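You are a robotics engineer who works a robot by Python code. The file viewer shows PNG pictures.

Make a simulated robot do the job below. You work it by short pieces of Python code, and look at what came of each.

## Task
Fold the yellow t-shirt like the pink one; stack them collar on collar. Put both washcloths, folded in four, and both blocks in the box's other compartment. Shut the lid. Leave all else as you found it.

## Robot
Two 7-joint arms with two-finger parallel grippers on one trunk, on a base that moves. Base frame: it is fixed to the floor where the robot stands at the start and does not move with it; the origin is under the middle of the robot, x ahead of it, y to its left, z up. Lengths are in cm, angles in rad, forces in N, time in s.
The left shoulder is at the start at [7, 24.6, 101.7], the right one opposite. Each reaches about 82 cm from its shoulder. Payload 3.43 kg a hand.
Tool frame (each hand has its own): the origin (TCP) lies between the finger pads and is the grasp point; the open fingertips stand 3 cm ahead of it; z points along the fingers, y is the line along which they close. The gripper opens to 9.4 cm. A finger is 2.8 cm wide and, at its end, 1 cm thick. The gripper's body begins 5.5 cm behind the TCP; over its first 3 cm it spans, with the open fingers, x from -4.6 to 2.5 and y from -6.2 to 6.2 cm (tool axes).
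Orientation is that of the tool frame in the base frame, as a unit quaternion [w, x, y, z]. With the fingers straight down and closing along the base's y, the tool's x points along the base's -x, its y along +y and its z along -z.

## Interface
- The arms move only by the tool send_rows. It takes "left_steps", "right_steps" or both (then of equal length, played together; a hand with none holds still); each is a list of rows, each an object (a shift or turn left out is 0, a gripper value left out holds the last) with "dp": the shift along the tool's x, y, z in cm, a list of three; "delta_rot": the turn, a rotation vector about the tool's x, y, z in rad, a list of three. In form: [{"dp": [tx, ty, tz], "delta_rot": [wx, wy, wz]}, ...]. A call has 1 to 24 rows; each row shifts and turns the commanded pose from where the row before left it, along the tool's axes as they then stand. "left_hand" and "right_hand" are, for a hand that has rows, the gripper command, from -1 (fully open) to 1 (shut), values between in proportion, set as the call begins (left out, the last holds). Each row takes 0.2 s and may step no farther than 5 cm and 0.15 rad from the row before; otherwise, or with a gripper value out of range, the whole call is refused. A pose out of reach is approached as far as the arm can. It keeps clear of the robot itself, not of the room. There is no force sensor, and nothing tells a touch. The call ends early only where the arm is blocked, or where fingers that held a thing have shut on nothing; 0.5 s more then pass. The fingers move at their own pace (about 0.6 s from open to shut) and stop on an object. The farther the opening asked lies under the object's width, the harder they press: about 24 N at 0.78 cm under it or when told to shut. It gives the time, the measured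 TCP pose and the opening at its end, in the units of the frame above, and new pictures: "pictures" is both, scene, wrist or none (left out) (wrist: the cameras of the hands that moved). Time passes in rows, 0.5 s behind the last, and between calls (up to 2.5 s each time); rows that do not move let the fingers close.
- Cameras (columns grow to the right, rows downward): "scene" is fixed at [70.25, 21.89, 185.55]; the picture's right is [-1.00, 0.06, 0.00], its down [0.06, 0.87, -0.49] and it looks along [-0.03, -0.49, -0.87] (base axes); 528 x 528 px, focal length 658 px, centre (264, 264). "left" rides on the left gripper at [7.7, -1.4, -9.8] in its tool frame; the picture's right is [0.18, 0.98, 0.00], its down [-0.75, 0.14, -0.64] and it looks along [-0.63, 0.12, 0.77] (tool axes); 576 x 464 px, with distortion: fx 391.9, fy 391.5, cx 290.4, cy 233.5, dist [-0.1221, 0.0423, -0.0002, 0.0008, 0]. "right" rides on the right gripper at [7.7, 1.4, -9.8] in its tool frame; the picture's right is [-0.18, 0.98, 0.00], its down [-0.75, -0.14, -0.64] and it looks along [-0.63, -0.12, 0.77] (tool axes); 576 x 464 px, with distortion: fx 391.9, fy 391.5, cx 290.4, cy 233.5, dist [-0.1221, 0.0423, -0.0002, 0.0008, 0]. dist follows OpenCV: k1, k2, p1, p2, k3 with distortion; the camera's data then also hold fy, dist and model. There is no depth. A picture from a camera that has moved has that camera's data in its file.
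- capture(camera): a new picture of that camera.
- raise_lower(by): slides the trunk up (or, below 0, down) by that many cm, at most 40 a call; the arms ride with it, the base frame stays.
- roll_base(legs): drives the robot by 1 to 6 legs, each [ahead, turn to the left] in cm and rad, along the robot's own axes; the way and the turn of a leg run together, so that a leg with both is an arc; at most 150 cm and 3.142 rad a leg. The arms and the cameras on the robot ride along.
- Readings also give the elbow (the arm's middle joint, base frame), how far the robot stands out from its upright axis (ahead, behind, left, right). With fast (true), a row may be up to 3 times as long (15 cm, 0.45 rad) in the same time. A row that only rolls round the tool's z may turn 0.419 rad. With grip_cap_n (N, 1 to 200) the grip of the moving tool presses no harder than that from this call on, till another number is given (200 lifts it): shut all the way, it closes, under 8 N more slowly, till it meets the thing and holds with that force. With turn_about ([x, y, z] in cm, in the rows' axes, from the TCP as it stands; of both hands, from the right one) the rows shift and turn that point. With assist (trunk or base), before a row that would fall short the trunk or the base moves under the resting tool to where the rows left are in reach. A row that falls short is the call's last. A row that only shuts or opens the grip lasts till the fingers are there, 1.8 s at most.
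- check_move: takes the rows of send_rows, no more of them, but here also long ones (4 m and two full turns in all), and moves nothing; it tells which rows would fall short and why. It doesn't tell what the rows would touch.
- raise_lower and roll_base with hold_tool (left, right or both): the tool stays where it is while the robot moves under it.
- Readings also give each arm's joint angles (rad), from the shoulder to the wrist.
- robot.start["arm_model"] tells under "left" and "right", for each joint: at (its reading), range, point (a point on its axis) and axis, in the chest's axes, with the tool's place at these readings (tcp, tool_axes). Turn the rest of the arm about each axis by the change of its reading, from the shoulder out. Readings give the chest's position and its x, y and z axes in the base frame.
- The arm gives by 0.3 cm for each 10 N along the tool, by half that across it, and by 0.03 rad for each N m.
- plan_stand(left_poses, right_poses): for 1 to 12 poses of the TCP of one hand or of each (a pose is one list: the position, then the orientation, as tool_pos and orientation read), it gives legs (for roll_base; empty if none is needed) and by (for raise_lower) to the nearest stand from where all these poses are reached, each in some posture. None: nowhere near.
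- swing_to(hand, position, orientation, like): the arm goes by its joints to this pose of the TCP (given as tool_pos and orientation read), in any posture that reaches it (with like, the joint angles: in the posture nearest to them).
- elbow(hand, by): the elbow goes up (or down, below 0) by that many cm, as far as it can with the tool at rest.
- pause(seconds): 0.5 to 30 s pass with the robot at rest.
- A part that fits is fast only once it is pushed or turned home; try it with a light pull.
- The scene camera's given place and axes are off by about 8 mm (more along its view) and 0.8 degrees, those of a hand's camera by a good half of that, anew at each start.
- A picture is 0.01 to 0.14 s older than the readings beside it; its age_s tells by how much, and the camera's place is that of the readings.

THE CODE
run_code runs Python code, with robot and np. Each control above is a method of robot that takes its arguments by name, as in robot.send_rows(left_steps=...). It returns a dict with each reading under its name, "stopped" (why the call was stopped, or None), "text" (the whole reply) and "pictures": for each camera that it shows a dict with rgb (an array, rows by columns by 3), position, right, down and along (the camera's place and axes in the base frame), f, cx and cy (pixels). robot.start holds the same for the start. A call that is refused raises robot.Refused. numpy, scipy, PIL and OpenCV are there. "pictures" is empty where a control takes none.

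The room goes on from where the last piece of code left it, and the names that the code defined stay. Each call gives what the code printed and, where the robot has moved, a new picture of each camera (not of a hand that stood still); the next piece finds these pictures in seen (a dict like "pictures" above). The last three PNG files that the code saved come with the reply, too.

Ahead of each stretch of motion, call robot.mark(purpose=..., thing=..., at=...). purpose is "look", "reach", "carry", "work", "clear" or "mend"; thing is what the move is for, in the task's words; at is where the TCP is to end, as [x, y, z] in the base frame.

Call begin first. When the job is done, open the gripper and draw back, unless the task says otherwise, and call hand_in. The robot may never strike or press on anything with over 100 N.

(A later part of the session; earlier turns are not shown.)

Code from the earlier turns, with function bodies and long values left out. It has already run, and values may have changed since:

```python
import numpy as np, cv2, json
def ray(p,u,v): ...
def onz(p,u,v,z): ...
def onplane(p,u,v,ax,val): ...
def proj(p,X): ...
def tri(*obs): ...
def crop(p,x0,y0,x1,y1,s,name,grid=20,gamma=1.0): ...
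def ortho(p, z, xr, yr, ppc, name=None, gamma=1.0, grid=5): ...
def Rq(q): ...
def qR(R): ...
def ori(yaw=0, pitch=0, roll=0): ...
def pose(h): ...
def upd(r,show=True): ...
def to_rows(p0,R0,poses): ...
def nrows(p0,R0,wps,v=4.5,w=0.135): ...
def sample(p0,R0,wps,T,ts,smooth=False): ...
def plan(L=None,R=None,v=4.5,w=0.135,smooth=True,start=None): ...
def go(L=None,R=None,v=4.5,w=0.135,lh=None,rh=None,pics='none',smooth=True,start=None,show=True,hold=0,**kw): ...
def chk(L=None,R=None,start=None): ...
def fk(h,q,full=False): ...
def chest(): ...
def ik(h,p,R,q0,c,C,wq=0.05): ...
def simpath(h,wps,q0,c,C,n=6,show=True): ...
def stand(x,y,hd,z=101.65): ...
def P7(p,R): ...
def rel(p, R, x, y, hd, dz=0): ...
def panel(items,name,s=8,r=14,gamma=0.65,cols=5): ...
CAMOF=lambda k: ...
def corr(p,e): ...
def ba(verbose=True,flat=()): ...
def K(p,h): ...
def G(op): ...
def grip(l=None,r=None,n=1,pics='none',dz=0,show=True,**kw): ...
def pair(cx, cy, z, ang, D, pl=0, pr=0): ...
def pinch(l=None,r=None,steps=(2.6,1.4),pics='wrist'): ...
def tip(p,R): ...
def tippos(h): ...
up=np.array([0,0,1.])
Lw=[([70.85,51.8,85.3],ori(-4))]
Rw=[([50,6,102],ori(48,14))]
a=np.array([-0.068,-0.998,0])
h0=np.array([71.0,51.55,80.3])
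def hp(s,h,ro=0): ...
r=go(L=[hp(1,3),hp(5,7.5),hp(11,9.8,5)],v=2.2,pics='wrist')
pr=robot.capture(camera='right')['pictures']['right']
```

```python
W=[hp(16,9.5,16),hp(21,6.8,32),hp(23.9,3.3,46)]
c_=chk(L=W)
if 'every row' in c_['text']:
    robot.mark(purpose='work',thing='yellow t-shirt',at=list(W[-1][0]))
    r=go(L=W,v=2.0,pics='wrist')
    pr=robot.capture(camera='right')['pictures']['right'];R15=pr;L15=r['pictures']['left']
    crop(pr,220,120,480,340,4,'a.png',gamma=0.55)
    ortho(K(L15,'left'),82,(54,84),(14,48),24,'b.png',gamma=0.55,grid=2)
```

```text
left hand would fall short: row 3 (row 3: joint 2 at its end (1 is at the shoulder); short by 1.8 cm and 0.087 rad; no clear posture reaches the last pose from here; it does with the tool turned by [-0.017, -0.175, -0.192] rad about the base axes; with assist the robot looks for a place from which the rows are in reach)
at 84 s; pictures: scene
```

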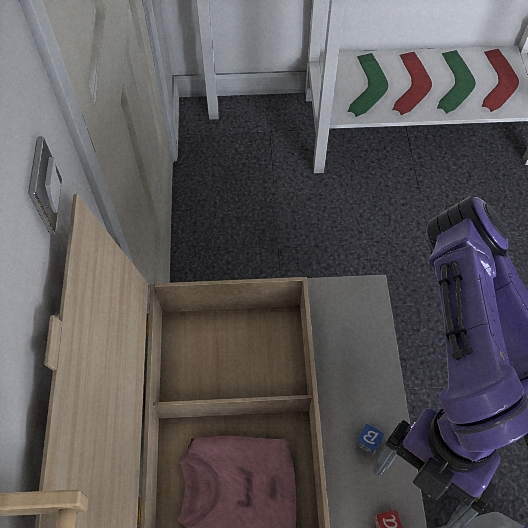

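```python
W=[hp(16,9.5,14),hp(21,6.8,25),hp(23.9,3.3,33)]
c_=chk(L=W)
if 'every row' in c_['text']:
    robot.mark(purpose='work',thing='yellow t-shirt',at=list(W[-1][0]))
    r=go(L=W,v=2.0,pics='wrist')
    pr=robot.capture(camera='right')['pictures']['right'];R15=pr;L15=r['pictures']['left']
    crop(pr,220,120,480,340,4,'a.png',gamma=0.55)
    ortho(K(L15,'left'),82,(54,84),(14,48),24,'b.png',gamma=0.55,grid=2)
```

```text
every row is in reach
t 87.4 stopped: None
  left [69.34 26.03 86.16] yaw/pitch/roll [-4.1  0.5 33.2] open 0.34 elbow [48.6, 42.3, 107.3]
  right [ 50.1    5.89 102.13] yaw/pitch/roll [48.3 13.7  0. ] open 9.39 elbow [38.8, -26.4, 105.9]
at 88 s; pictures: scene, left, a.png, b.png
```

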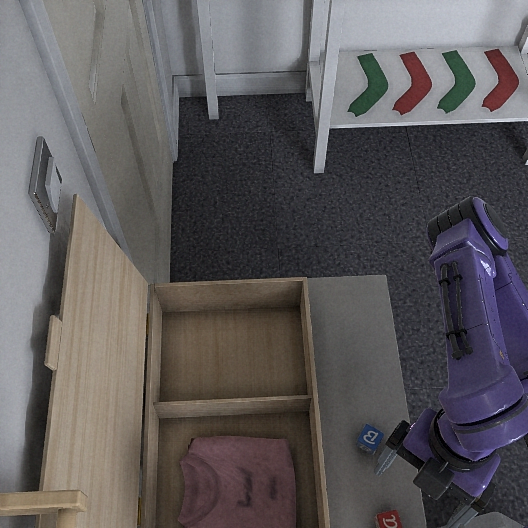

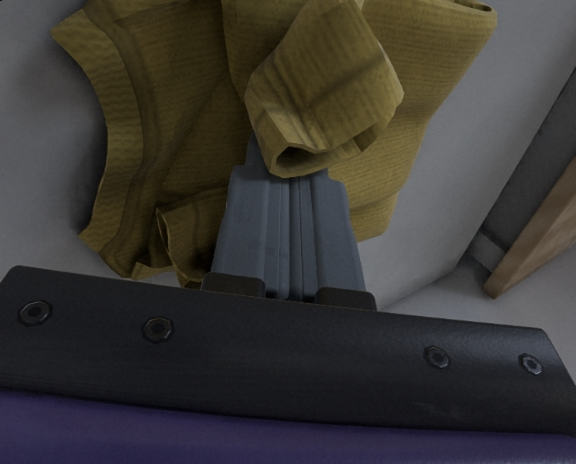

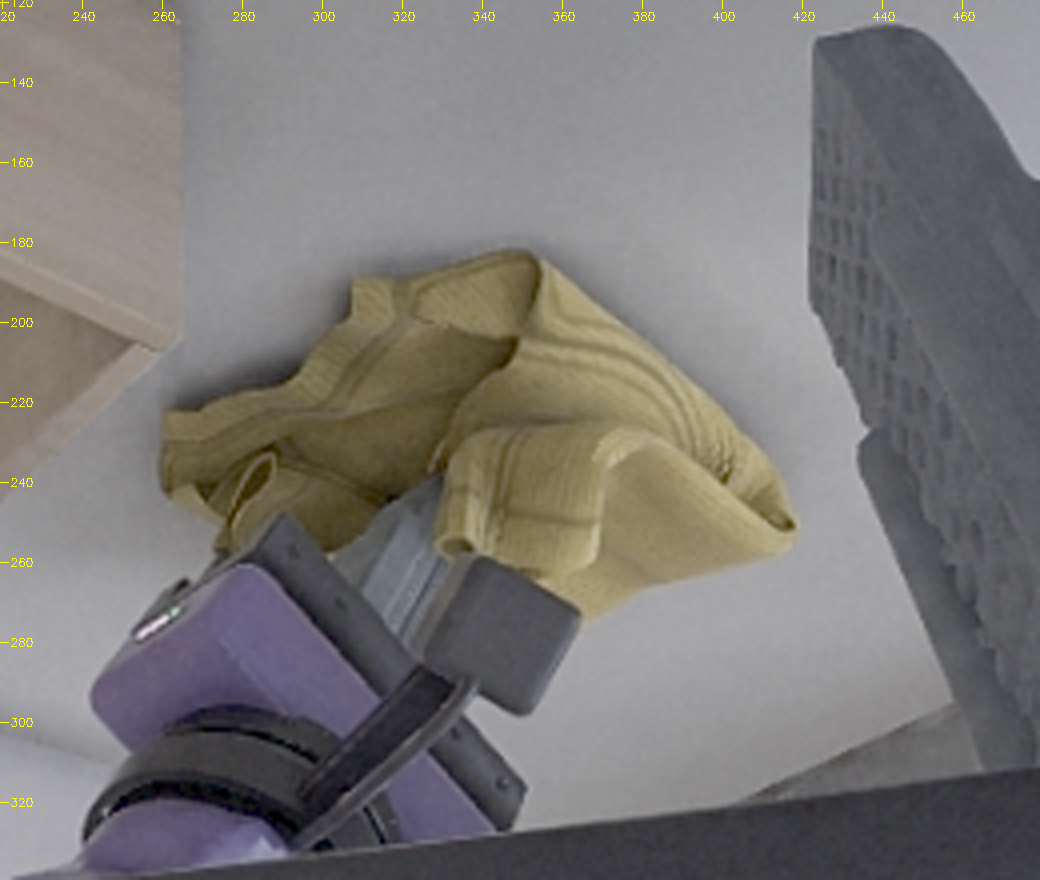

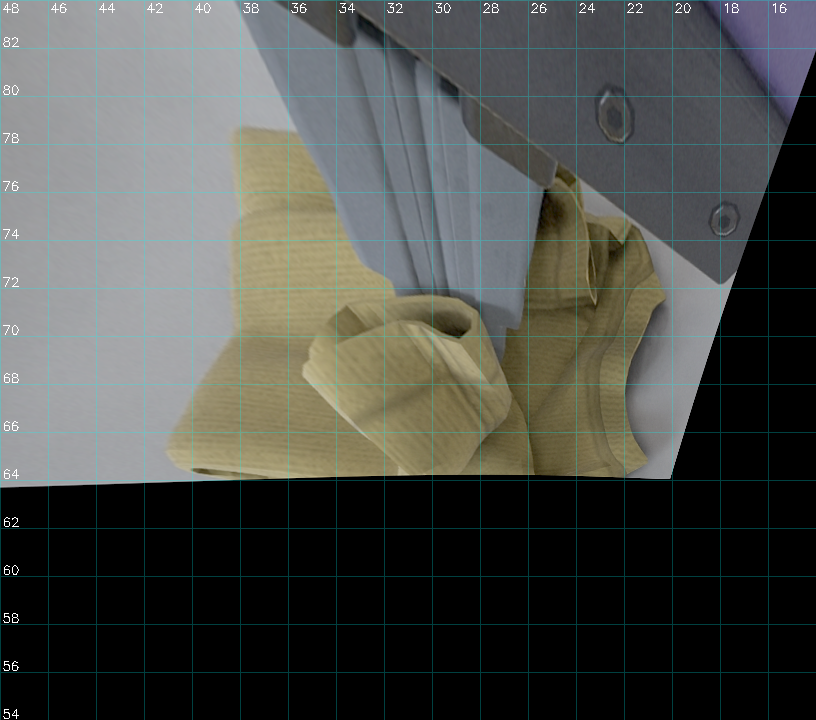

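```python
W=[hp(24.2,3.7,30),hp(27.5,3.8,22),hp(31,4.5,10),hp(31,9,0)]
c_=chk(L=W)
if 'every row' in c_['text']:
    robot.mark(purpose='clear',thing='yellow t-shirt',at=list(W[-1][0]))
    r=go(L=W,v=[0.2,1.2,1.5,2.5],lh=G(2.6),show=False)
    r=go(L=[([66,30,99],ori(-4))],lh=G(8),pics='wrist')
    pr=robot.capture(camera='right')['pictures']['right'];R16=pr;L16=r['pictures']['left']
    crop(pr,220,120,480,340,4,'a.png',gamma=0.55)
    ortho(K(L16,'left'),82,(54,84),(14,48),24,'b.png',gamma=0.55,grid=2)
```

```text
every row is in reach
t 91.4 stopped: None
  left [65.96 30.08 99.01] yaw/pitch/roll [-3.9 -0.   0. ] open 8.0 elbow [46.9, 57.2, 112.3]
  right [ 50.11   5.91 102.21] yaw/pitch/roll [48.3 13.7  0. ] open 9.39 elbow [38.8, -26.4, 105.9]
at 91 s; pictures: scene, left, a.png, b.png
```

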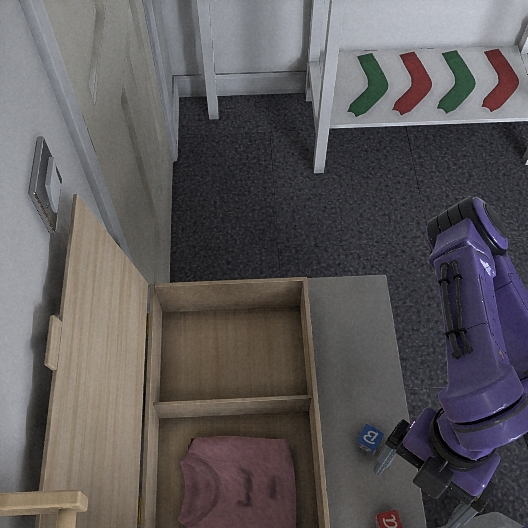

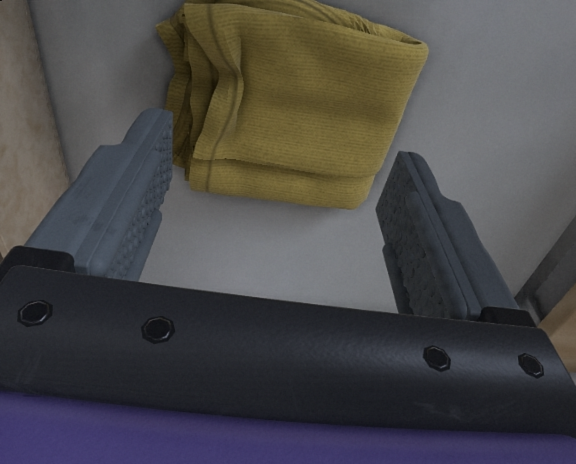

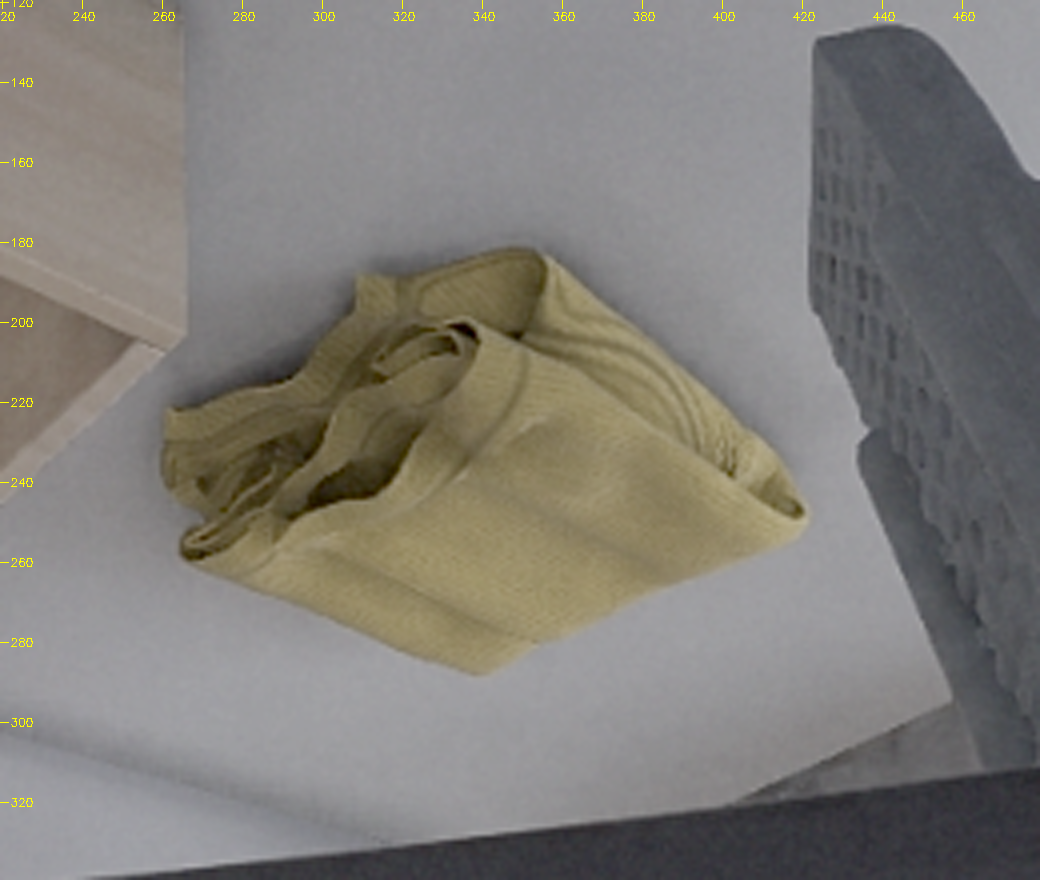

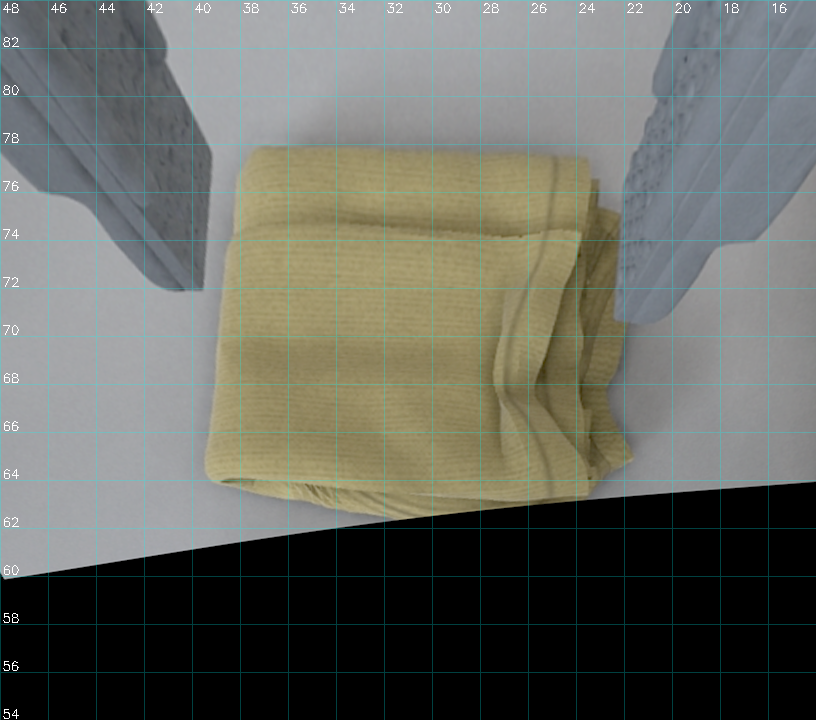

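```python
Og=ori(-5,0,-7)
W=[tip([69.5,36.5,88],ori(-5,0,-4)),tip([70.9,37.9,83.2],Og)]
chk(L=W+[tip([70.9,37.9,80.2],Og)])
robot.mark(purpose='reach',thing='yellow t-shirt',at=list(W[-1][0]))
r=go(L=W,v=3.5,lh=G(3.9),pics='wrist');L17=r['pictures']['left']
ortho(K(L17,'left'),81,(62,82),(28,46),40,'a.png',gamma=0.55,grid=2)
crop(L17,100,0,460,280,3,'b.png',gamma=0.55)
```

```text
every row is in reach
t 93.0 stopped: None
  left [70.89 38.32 86.13] yaw/pitch/roll [-5.1 -0.1 -7. ] open 3.88 elbow [46.6, 63.4, 102.7]
  right [ 50.09   5.94 102.21] yaw/pitch/roll [48.3 13.7  0. ] open 9.39 elbow [38.7, -26.4, 105.9]
at 93 s; pictures: scene, left, a.png, b.png
```

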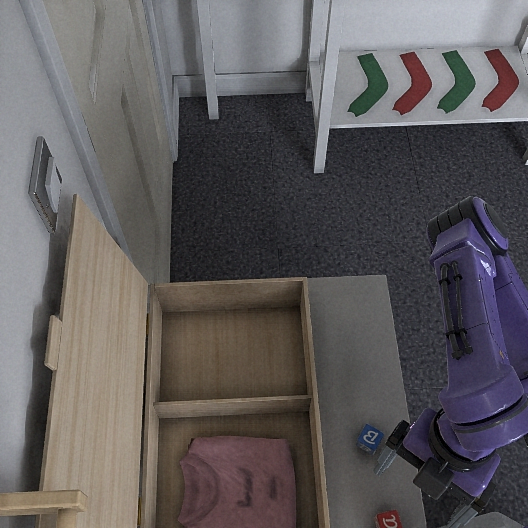

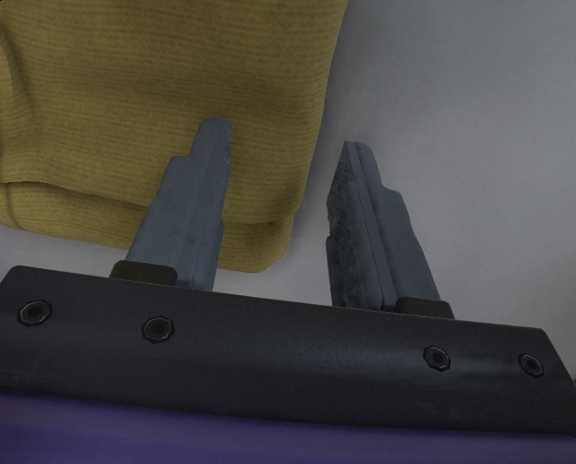

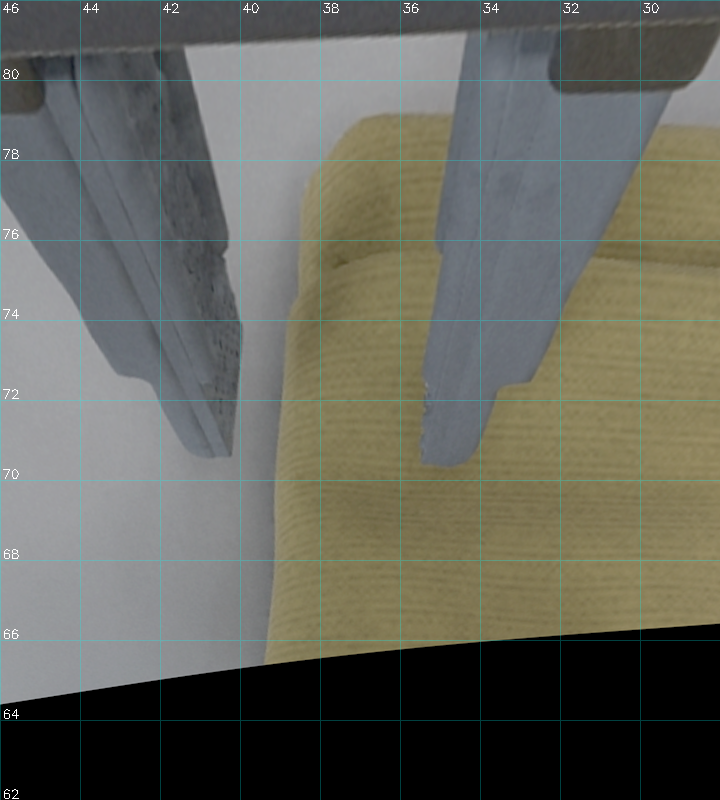

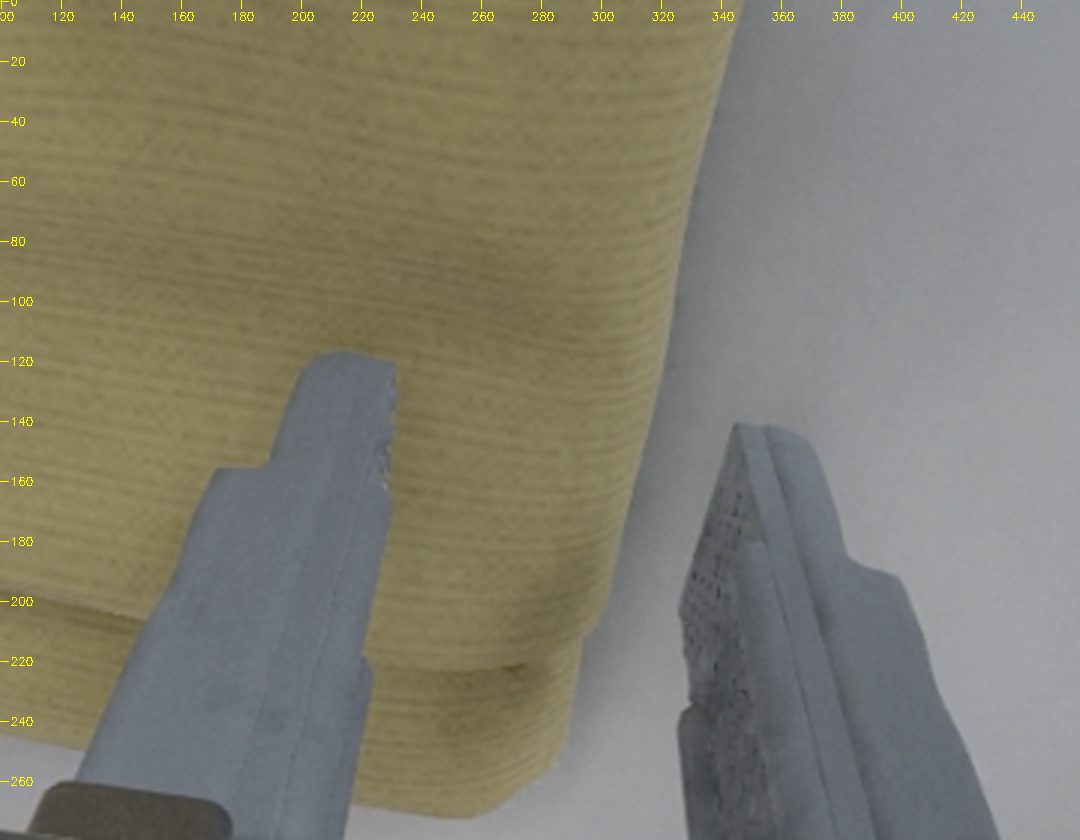

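```python
W=[tip([70.9,37.75,81.2],Og),tip([70.9,37.75,80.2],Og)]
robot.mark(purpose='reach',thing='yellow t-shirt',at=list(W[-1][0]))
r=go(L=W,v=[1.2,0.5],pics='wrist');print(W[-1][0])
crop(r['pictures']['left'],100,0,460,280,3,'a.png',gamma=0.55)
r=pinch(True,None,steps=(2.8,1.7))
crop(r['pictures']['left'],100,0,460,280,3,'b.png',gamma=0.55)
pr=robot.capture(camera='right')['pictures']['right'];crop(pr,220,120,480,340,4,'c.png',gamma=0.55)
```

```text
t 94.2 stopped: None
  left [70.96 38.02 83.48] yaw/pitch/roll [-5.   0.1 -7.2] open 3.88 elbow [46.6, 63.3, 101.1]
  right [ 50.04   5.94 102.23] yaw/pitch/roll [48.3 13.7  0. ] open 9.39 elbow [38.8, -26.4, 105.9]
[70.93186484 38.11421678 83.17763845]
t 97.0 stopped: None
  left [70.89 38.   83.58] yaw/pitch/roll [-4.9  0.4 -7.3] open 0.78 elbow [46.6, 63.4, 101.1]
  right [ 49.99   5.92 102.22] yaw/pitch/roll [48.3 13.7  0. ] open 9.39 elbow [38.7, -26.4, 105.8]
at 97 s; pictures: scene, left, a.png, b.png, c.png
```

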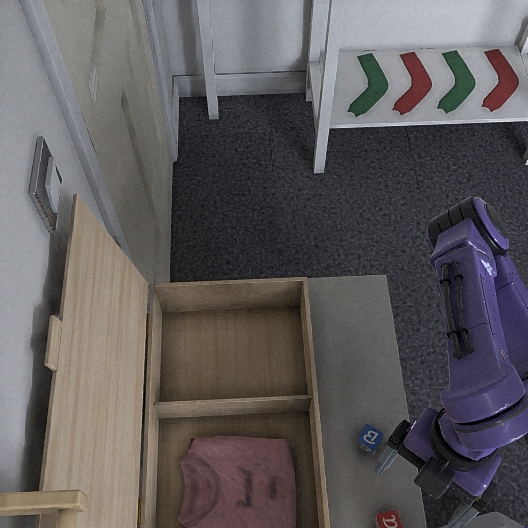

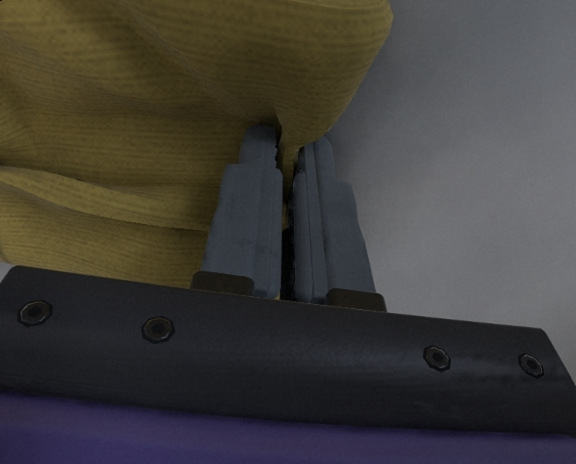

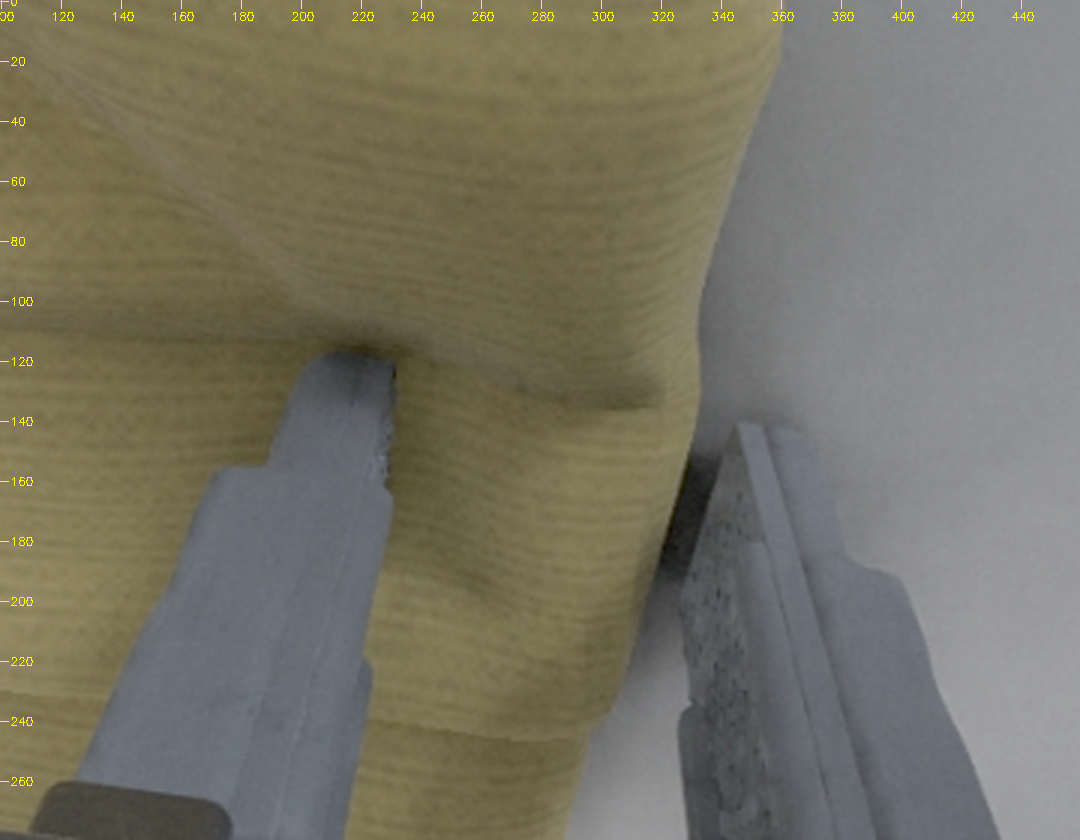

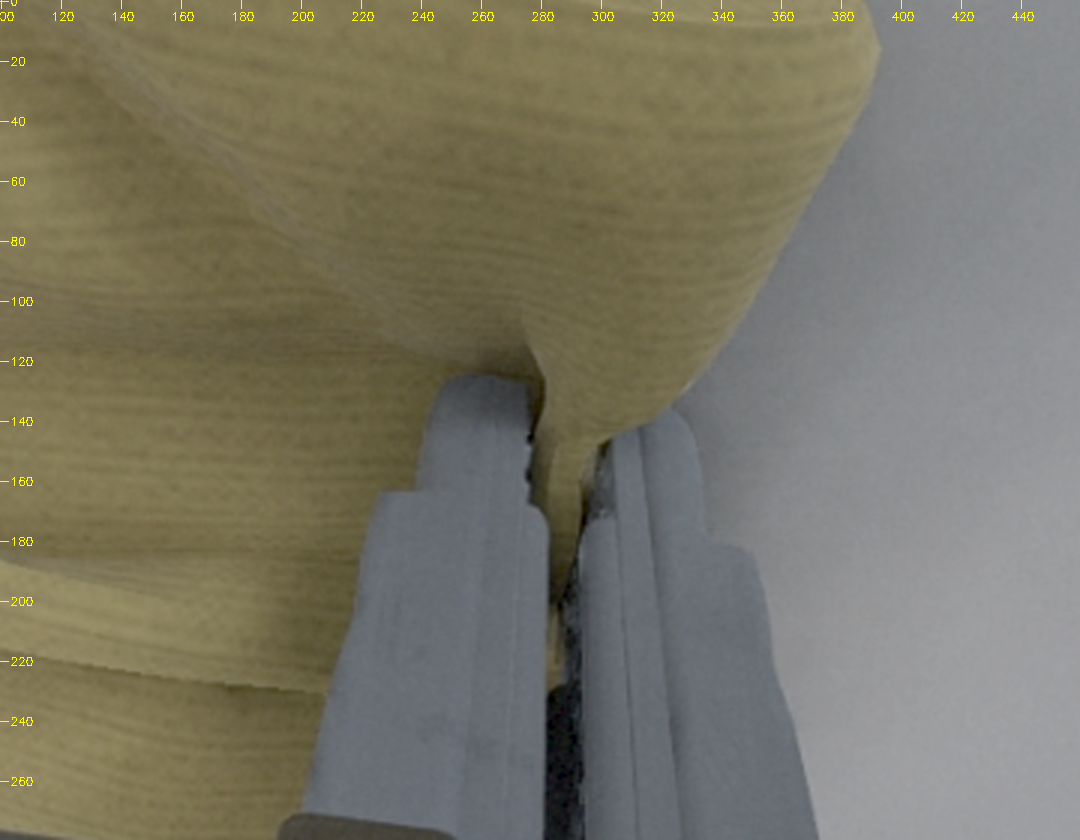

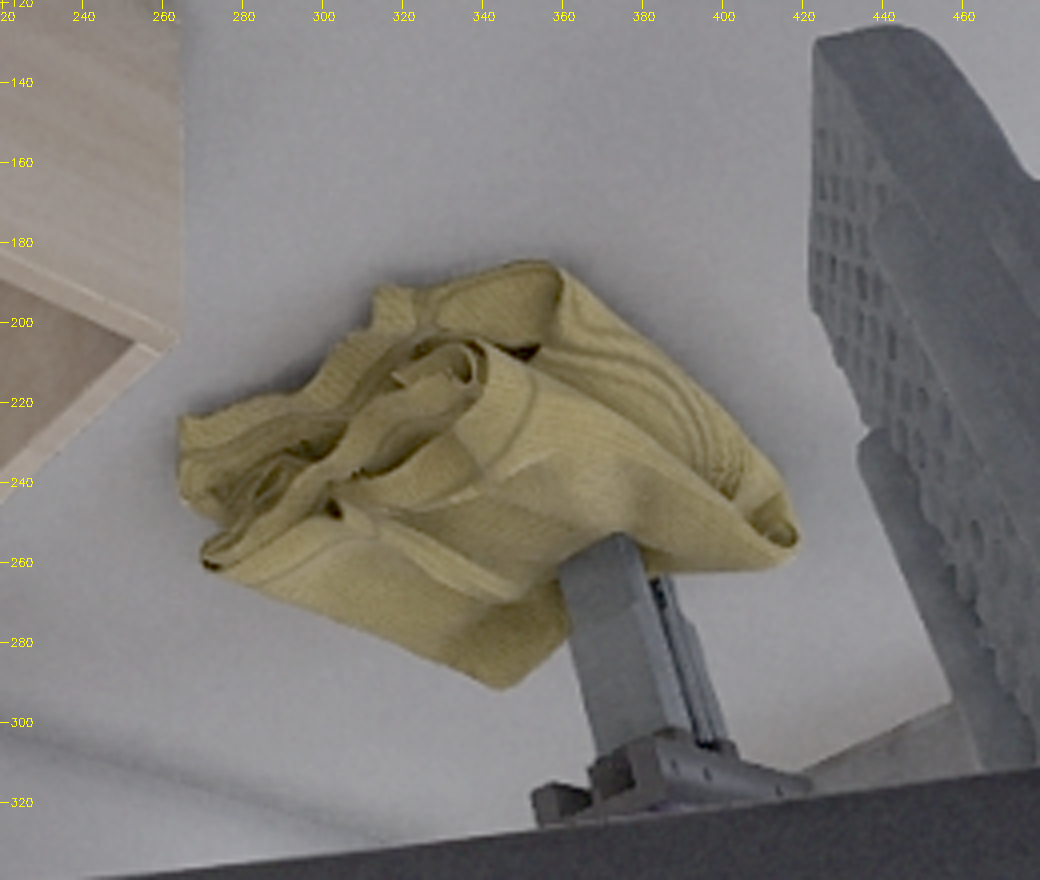

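```python
W=[tip([70.8,37,84],ori(-5,0,-7)),tip([70.4,33,92],ori(-5,0,-4)),tip([70.2,30,98],ori(-8)),tip([72,33,108],ori(-50))]
chk(L=W)
robot.mark(purpose='carry',thing='yellow t-shirt',at=list(W[-1][0]))
r=go(L=W,v=2.2,w=0.1,pics='wrist');L18=r['pictures']['left']
pr=robot.capture(camera='right')['pictures']['right']
crop(L18,100,0,460,280,3,'a.png',gamma=0.55);crop(pr,180,120,480,340,3,'b.png',gamma=0.55)
```

```text
every row is in reach
t 101.0 stopped: None
  left [ 72.18  32.93 110.51] yaw/pitch/roll [-50.1  -0.4  -0.3] open 0.62 elbow [46.1, 49.2, 116.3]
  right [ 50.08   5.95 102.19] yaw/pitch/roll [48.3 13.6  0.1] open 9.39 elbow [38.8, -26.4, 105.8]
at 102 s; pictures: scene, left, a.png, b.png
```

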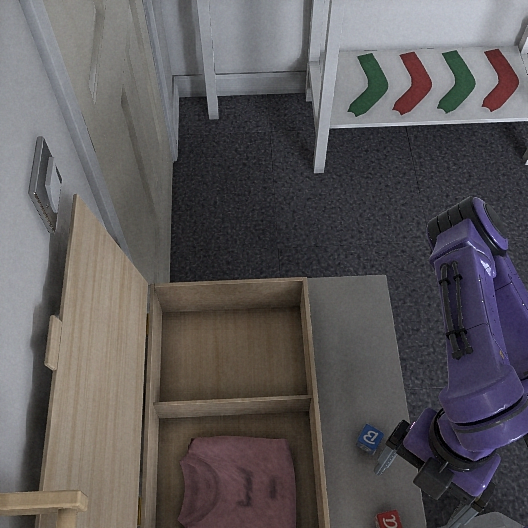

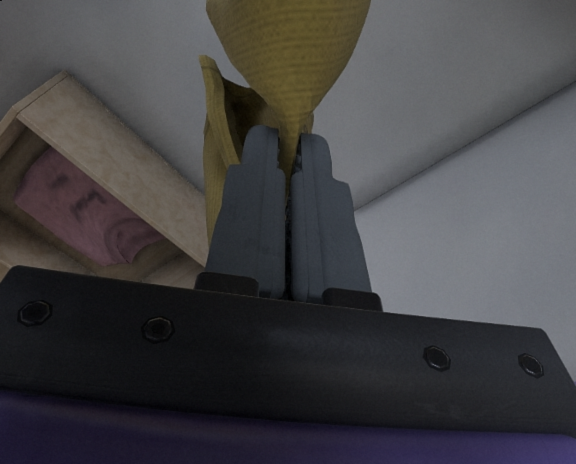

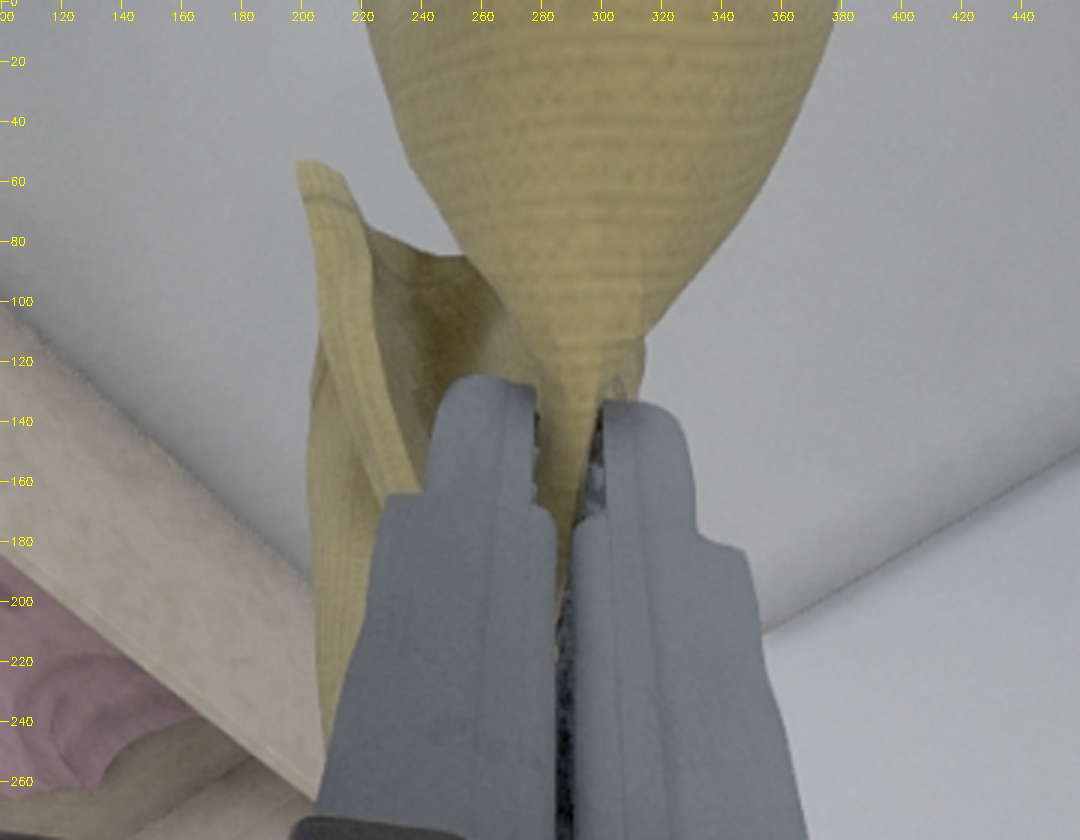

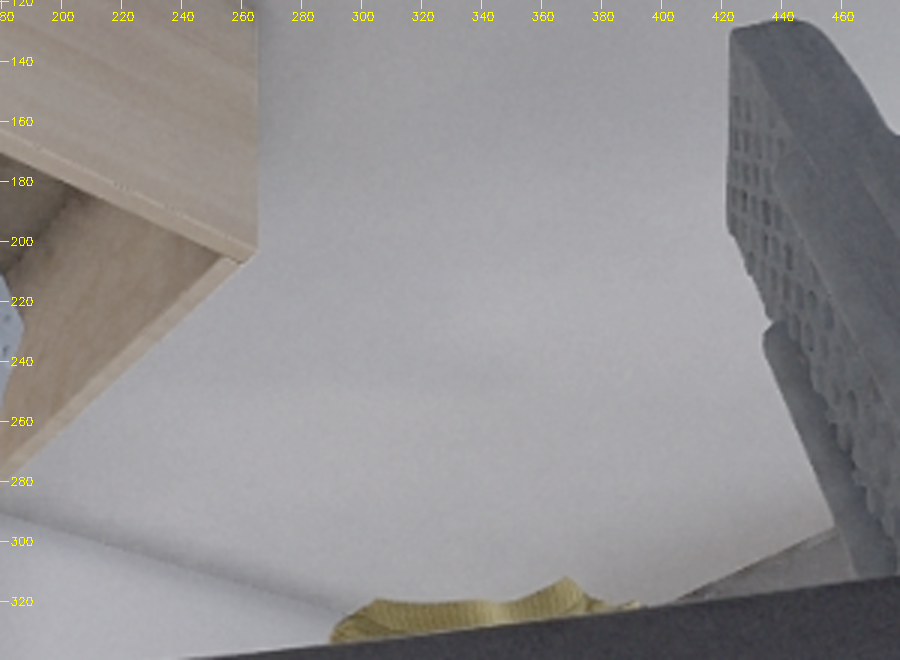

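```python
Rc=K(pr,'right');p,R=pose('left');n=R.apply([0,1,0])
for uv in[(369,312),(305,319)]:
    o,d=ray(Rc,*uv)
    for off in(0,1.5):
        t=((p+off*n-o)@n)/(d@n);X=o+t*d;print(X.round(1),'tool x',round(float((X-p)@R.apply([1,0,0])),1))
robot.mark(purpose='carry',thing='yellow t-shirt',at=[66,-2,110.5])
r=upd(robot.roll_base(legs=[[0,float(np.radians(-39))]]))
print(r['text'])
```

```text
[70.7 34.6 89.5] tool x 2.1
[71.6 35.7 88.9] tool x 2.4
[75.7 28.5 89.9] tool x -5.8
[76.9 29.5 89.3] tool x -5.8
t 104.4 stopped: None
  left [ 65.93  -2.68 110.52] yaw/pitch/roll [-88.9  -0.4  -0.2] open 0.5 elbow [55.8, 26.3, 116.3]
  right [ 31.78  -9.75 102.14] yaw/pitch/roll [ 9.2 13.6  0.1] open 9.39 elbow [2.6, -27.7, 105.8]
t: 104.4
left_tool_pos: [65.93, -2.68, 110.52]
left_orientation: [-0.004, 0.7, 0.714, 0.001]
left_opening: 0.5
left_joint angles: [2.114, -0.077, 1.552, 0.684, -0.141, -2.545, 0.792]
left_elbow: [55.8, 26.3, 116.3]
right_tool_pos: [31.78, -9.75, 102.14]
right_orientation: [0.118, -0.08, 0.99, 0.01]
right_opening: 9.39
right_joint angles: [2.639, 1.492, 1.347, 2.508, 1.452, 2.19, 2.854]
right_elbow: [2.6, -27.7, 105.8]
trunk travel left (down, up): [-59.6, 24.4]
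robot x, y, heading: [18.57, 24.02, -0.488]
stands out: [60.0, 27.0, 31.0, 60.0]
chest position: [18.82, 24.03, 101.57]
chest axes: [[0.8821, -0.4711, -0.0004], [0.4711, 0.8821, -0.0002], [0.0004, 0.0, 1.0]]
at 105 s; pictures: scene, right, left
```

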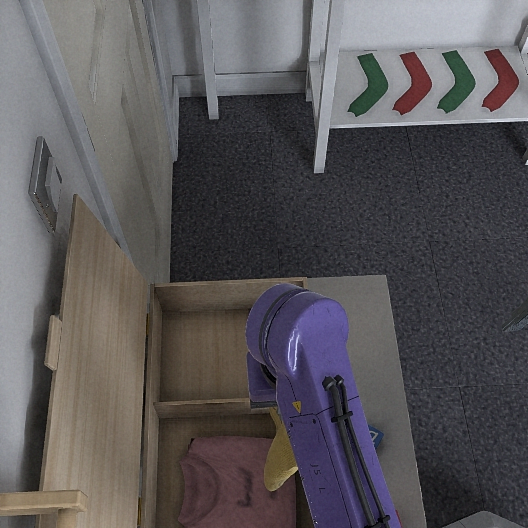

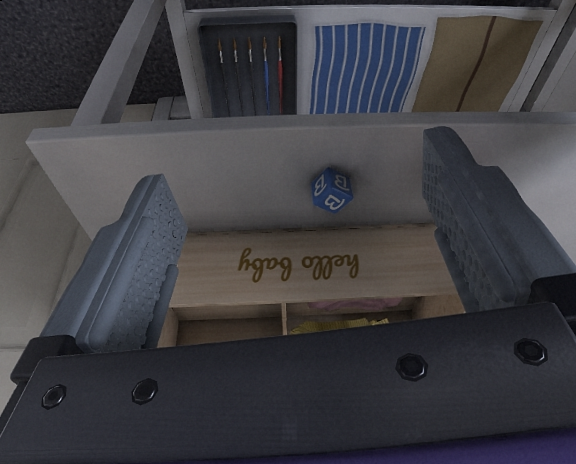

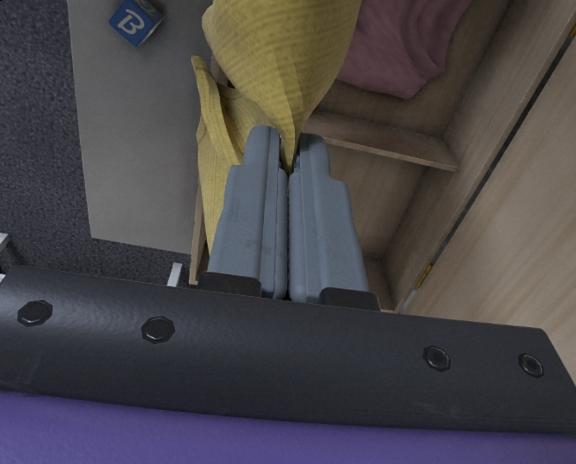

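```python
W=[tip([71,0.5,105.5],ori(-90,0,20)),tip([76,2.0,100.6],ori(-90,0,45))]
c_=chk(L=W+[tip([72,1.8,92],ori(-90,0,42)),tip([69,1.5,88],ori(-90,0,25)),tip([65,1.2,83.8],ori(-90,0,5))])
robot.mark(purpose='carry',thing='yellow t-shirt',at=list(W[-1][0]))
r=go(L=W,v=2.2,w=0.1,pics='both');L19=r['pictures']['left'];S19=r['pictures']['scene']
crop(S19,130,330,400,528,4,'a.png',gamma=0.55)
```

```text
every row is in reach
t 107.8 stopped: None
  left [ 73.78   1.94 102.75] yaw/pitch/roll [-90.   -0.1  45. ] open 0.5 elbow [62.4, 35.3, 112.9]
  right [ 31.77  -9.79 102.14] yaw/pitch/roll [ 9.3 13.7  0.1] open 9.39 elbow [2.6, -27.7, 105.8]
at 108 s; pictures: scene, left, a.png
```

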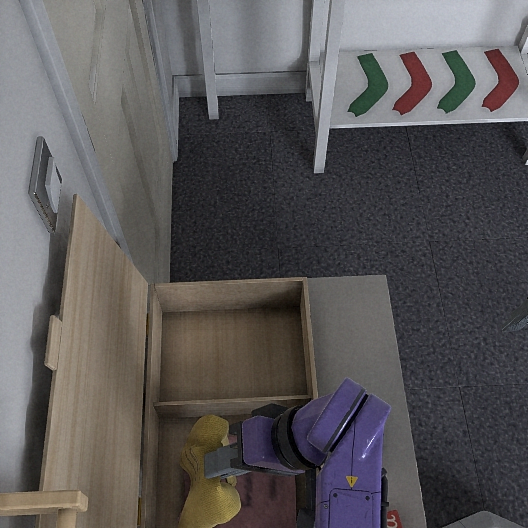

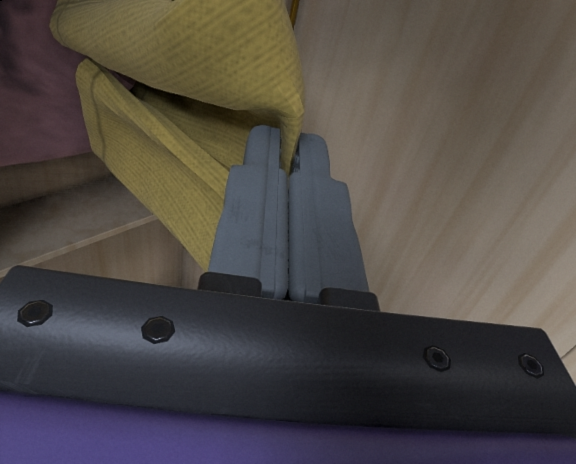

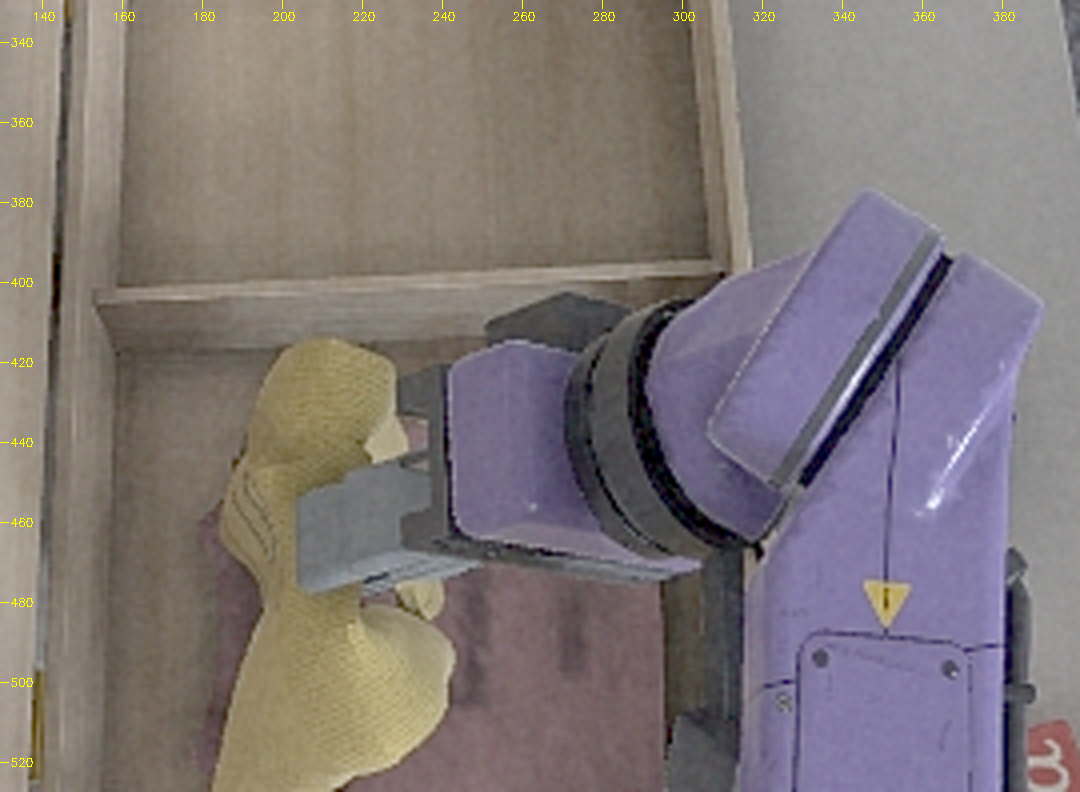

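```python
Lc,Sc=K(L19,'left'),K(S19,'scene')
print('hem crest',tri((Lc,82,62),(Sc,238,479)))
print('hem right',tri((Lc,93,150),(Sc,230,438)))
print('near top corner',tri((Lc,52,25),(Sc,242,496)))
for z in(84,88,92): print(z,onz(Sc,186,460,z).round(1),onz(Sc,183,525,z).round(1))
crop(L19,0,0,340,300,3,'a.png',gamma=0.55)
```

```text
hem crest (array([72.94,  1.8 , 89.3 ]), [0.46, 0.46])
hem right (array([74.08, -5.12, 85.77]), [0.48, 0.48])
near top corner (array([72.36,  3.56, 88.03]), [0.08, 0.08])
84 [80.6 -3.1 84. ] [81.1  6.2 84. ]
88 [80.2 -2.1 88. ] [80.7  6.8 88. ]
92 [79.8 -1.1 92. ] [80.3  7.4 92. ]
at 108 s; pictures: a.png
```

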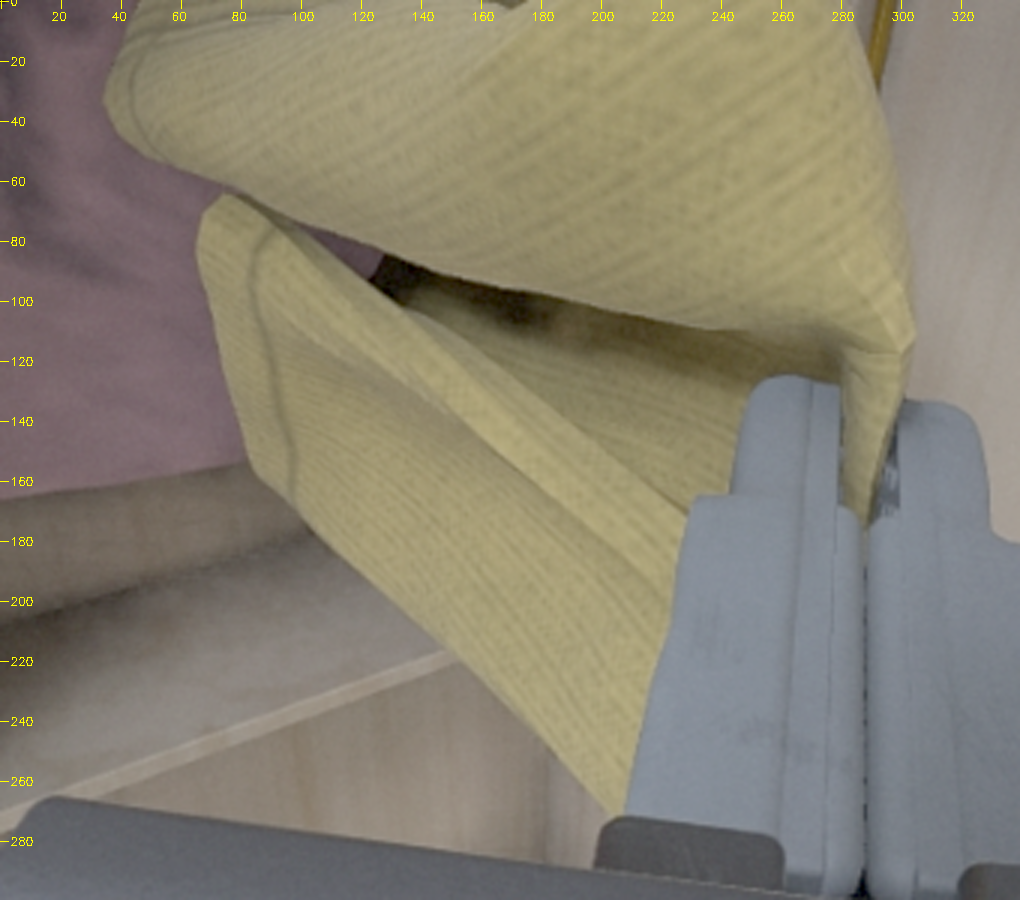

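```python
W=[tip([79,2.0,100.4],ori(-90,0,45)),tip([78.2,2.0,98.2],ori(-90,0,45)),tip([75.2,1.9,94.4],ori(-90,0,45)),tip([72.2,1.7,91.4],ori(-90,0,40)),tip([69.3,1.5,88.5],ori(-90,0,26)),tip([67,1.3,86.3],ori(-90,0,14))]
c_=chk(L=W)
robot.mark(purpose='carry',thing='yellow t-shirt',at=list(W[-1][0]))
r=go(L=W,v=1.6,w=0.1,pics='both');L20=r['pictures']['left'];S20=r['pictures']['scene']
crop(S20,130,330,400,528,4,'a.png',gamma=0.55)
ortho(K(S20,'scene'),83,(58,88),(-12,12),28,'b.png',gamma=0.6,grid=2)
```

```text
every row is in reach
t 114.4 stopped: None
  left [66.32  1.31 89.24] yaw/pitch/roll [-89.9   0.2  14.1] open 0.47 elbow [64.2, 34.8, 106.6]
  right [ 31.77  -9.76 102.15] yaw/pitch/roll [ 9.3 13.7  0.1] open 9.39 elbow [2.6, -27.7, 105.8]
at 114 s; pictures: scene, left, a.png, b.png
```

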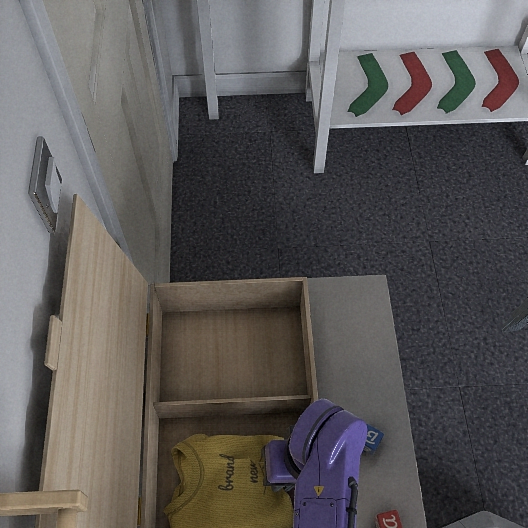

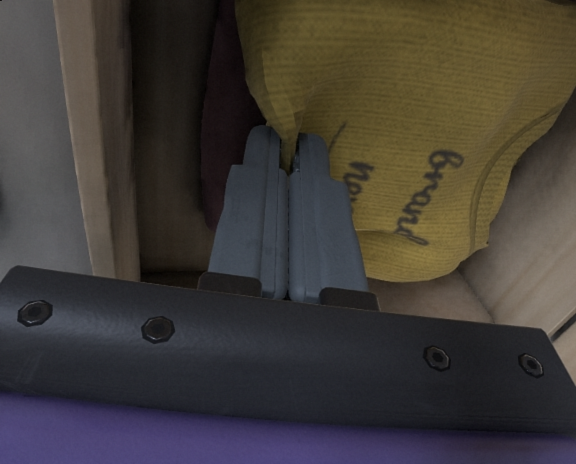

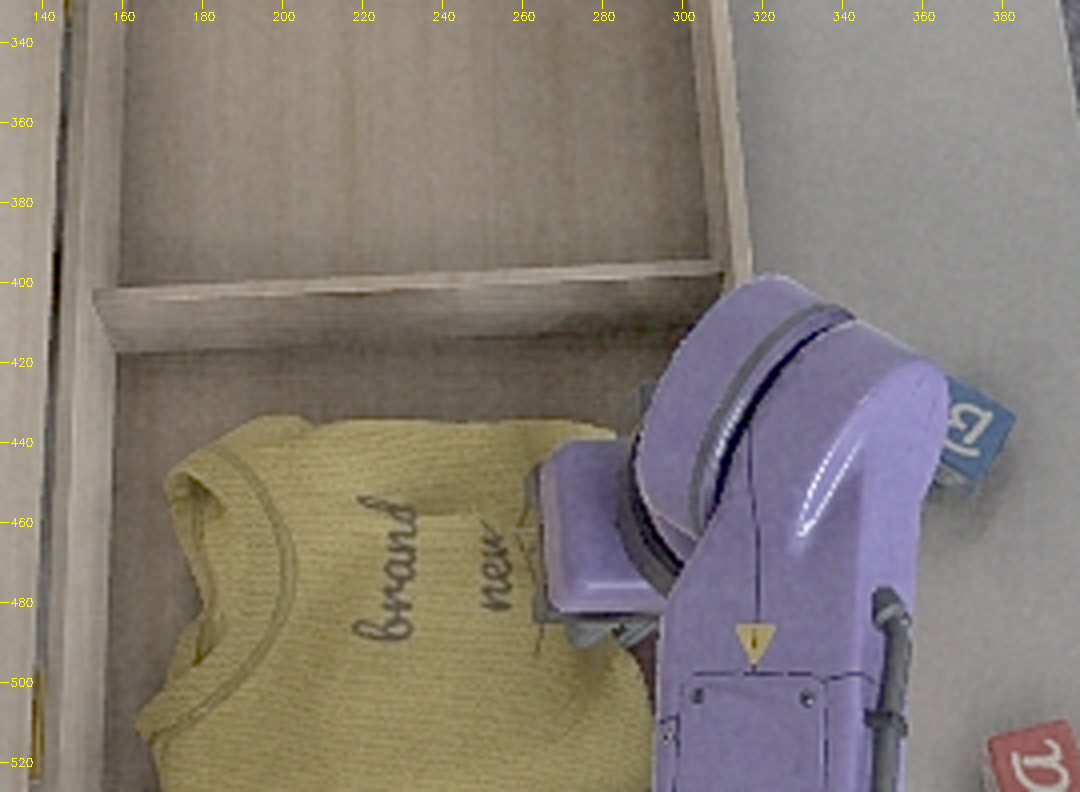

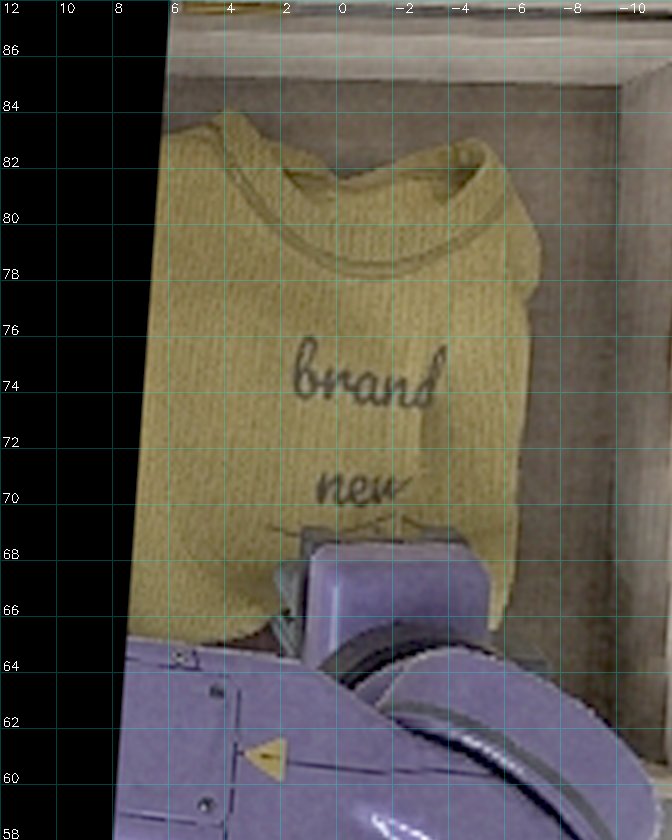

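```python
W=[tip([65.9,1.9,84.9],ori(-87,0,7)),tip([65.3,2.2,83.9],ori(-86,0,2))]
robot.mark(purpose='carry',thing='yellow t-shirt',at=list(W[-1][0]))
r=go(L=W,v=0.8,w=0.08,pics='both')
ortho(K(r['pictures']['scene'],'scene'),83,(58,88),(-12,12),28,'a.png',gamma=0.6,grid=2)
W=[tip([65.3,2.2,84.1],ori(-86,0,1)),tip([64.9,2.2,87.5],ori(-86,0,0)),tip([65,3,94],ori(-86))]
robot.mark(purpose='clear',thing='yellow t-shirt',at=[66,10,103])
r=go(L=W,v=[0.1,1.3,3],lh=G(2.0),show=False)
r=go(L=[([68,11,104],ori(-80))],lh=-1,pics='both');L21=r['pictures']['left'];S21=r['pictures']['scene']
ortho(K(S21,'scene'),83,(58,88),(-12,12),28,'b.png',gamma=0.6,grid=2)
ortho(K(L21,'left'),83,(58,88),(-12,14),28,'c.png',gamma=0.6,grid=2)
```

```text
t 115.8 stopped: None
  left [65.19  2.21 86.98] yaw/pitch/roll [-86.   -0.    2.2] open 0.5 elbow [64.6, 35.8, 105.2]
  right [ 31.76  -9.77 102.15] yaw/pitch/roll [ 9.3 13.7  0.1] open 9.39 elbow [2.6, -27.7, 105.8]
t 119.0 stopped: None
  left [ 68.04  10.97 103.93] yaw/pitch/roll [-80.1   0.   -0.4] open 9.39 elbow [63.0, 42.9, 113.7]
  right [ 31.78  -9.77 102.15] yaw/pitch/roll [ 9.3 13.7  0.1] open 9.39 elbow [2.6, -27.7, 105.8]
at 119 s; pictures: scene, left, a.png, b.png, c.png
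```

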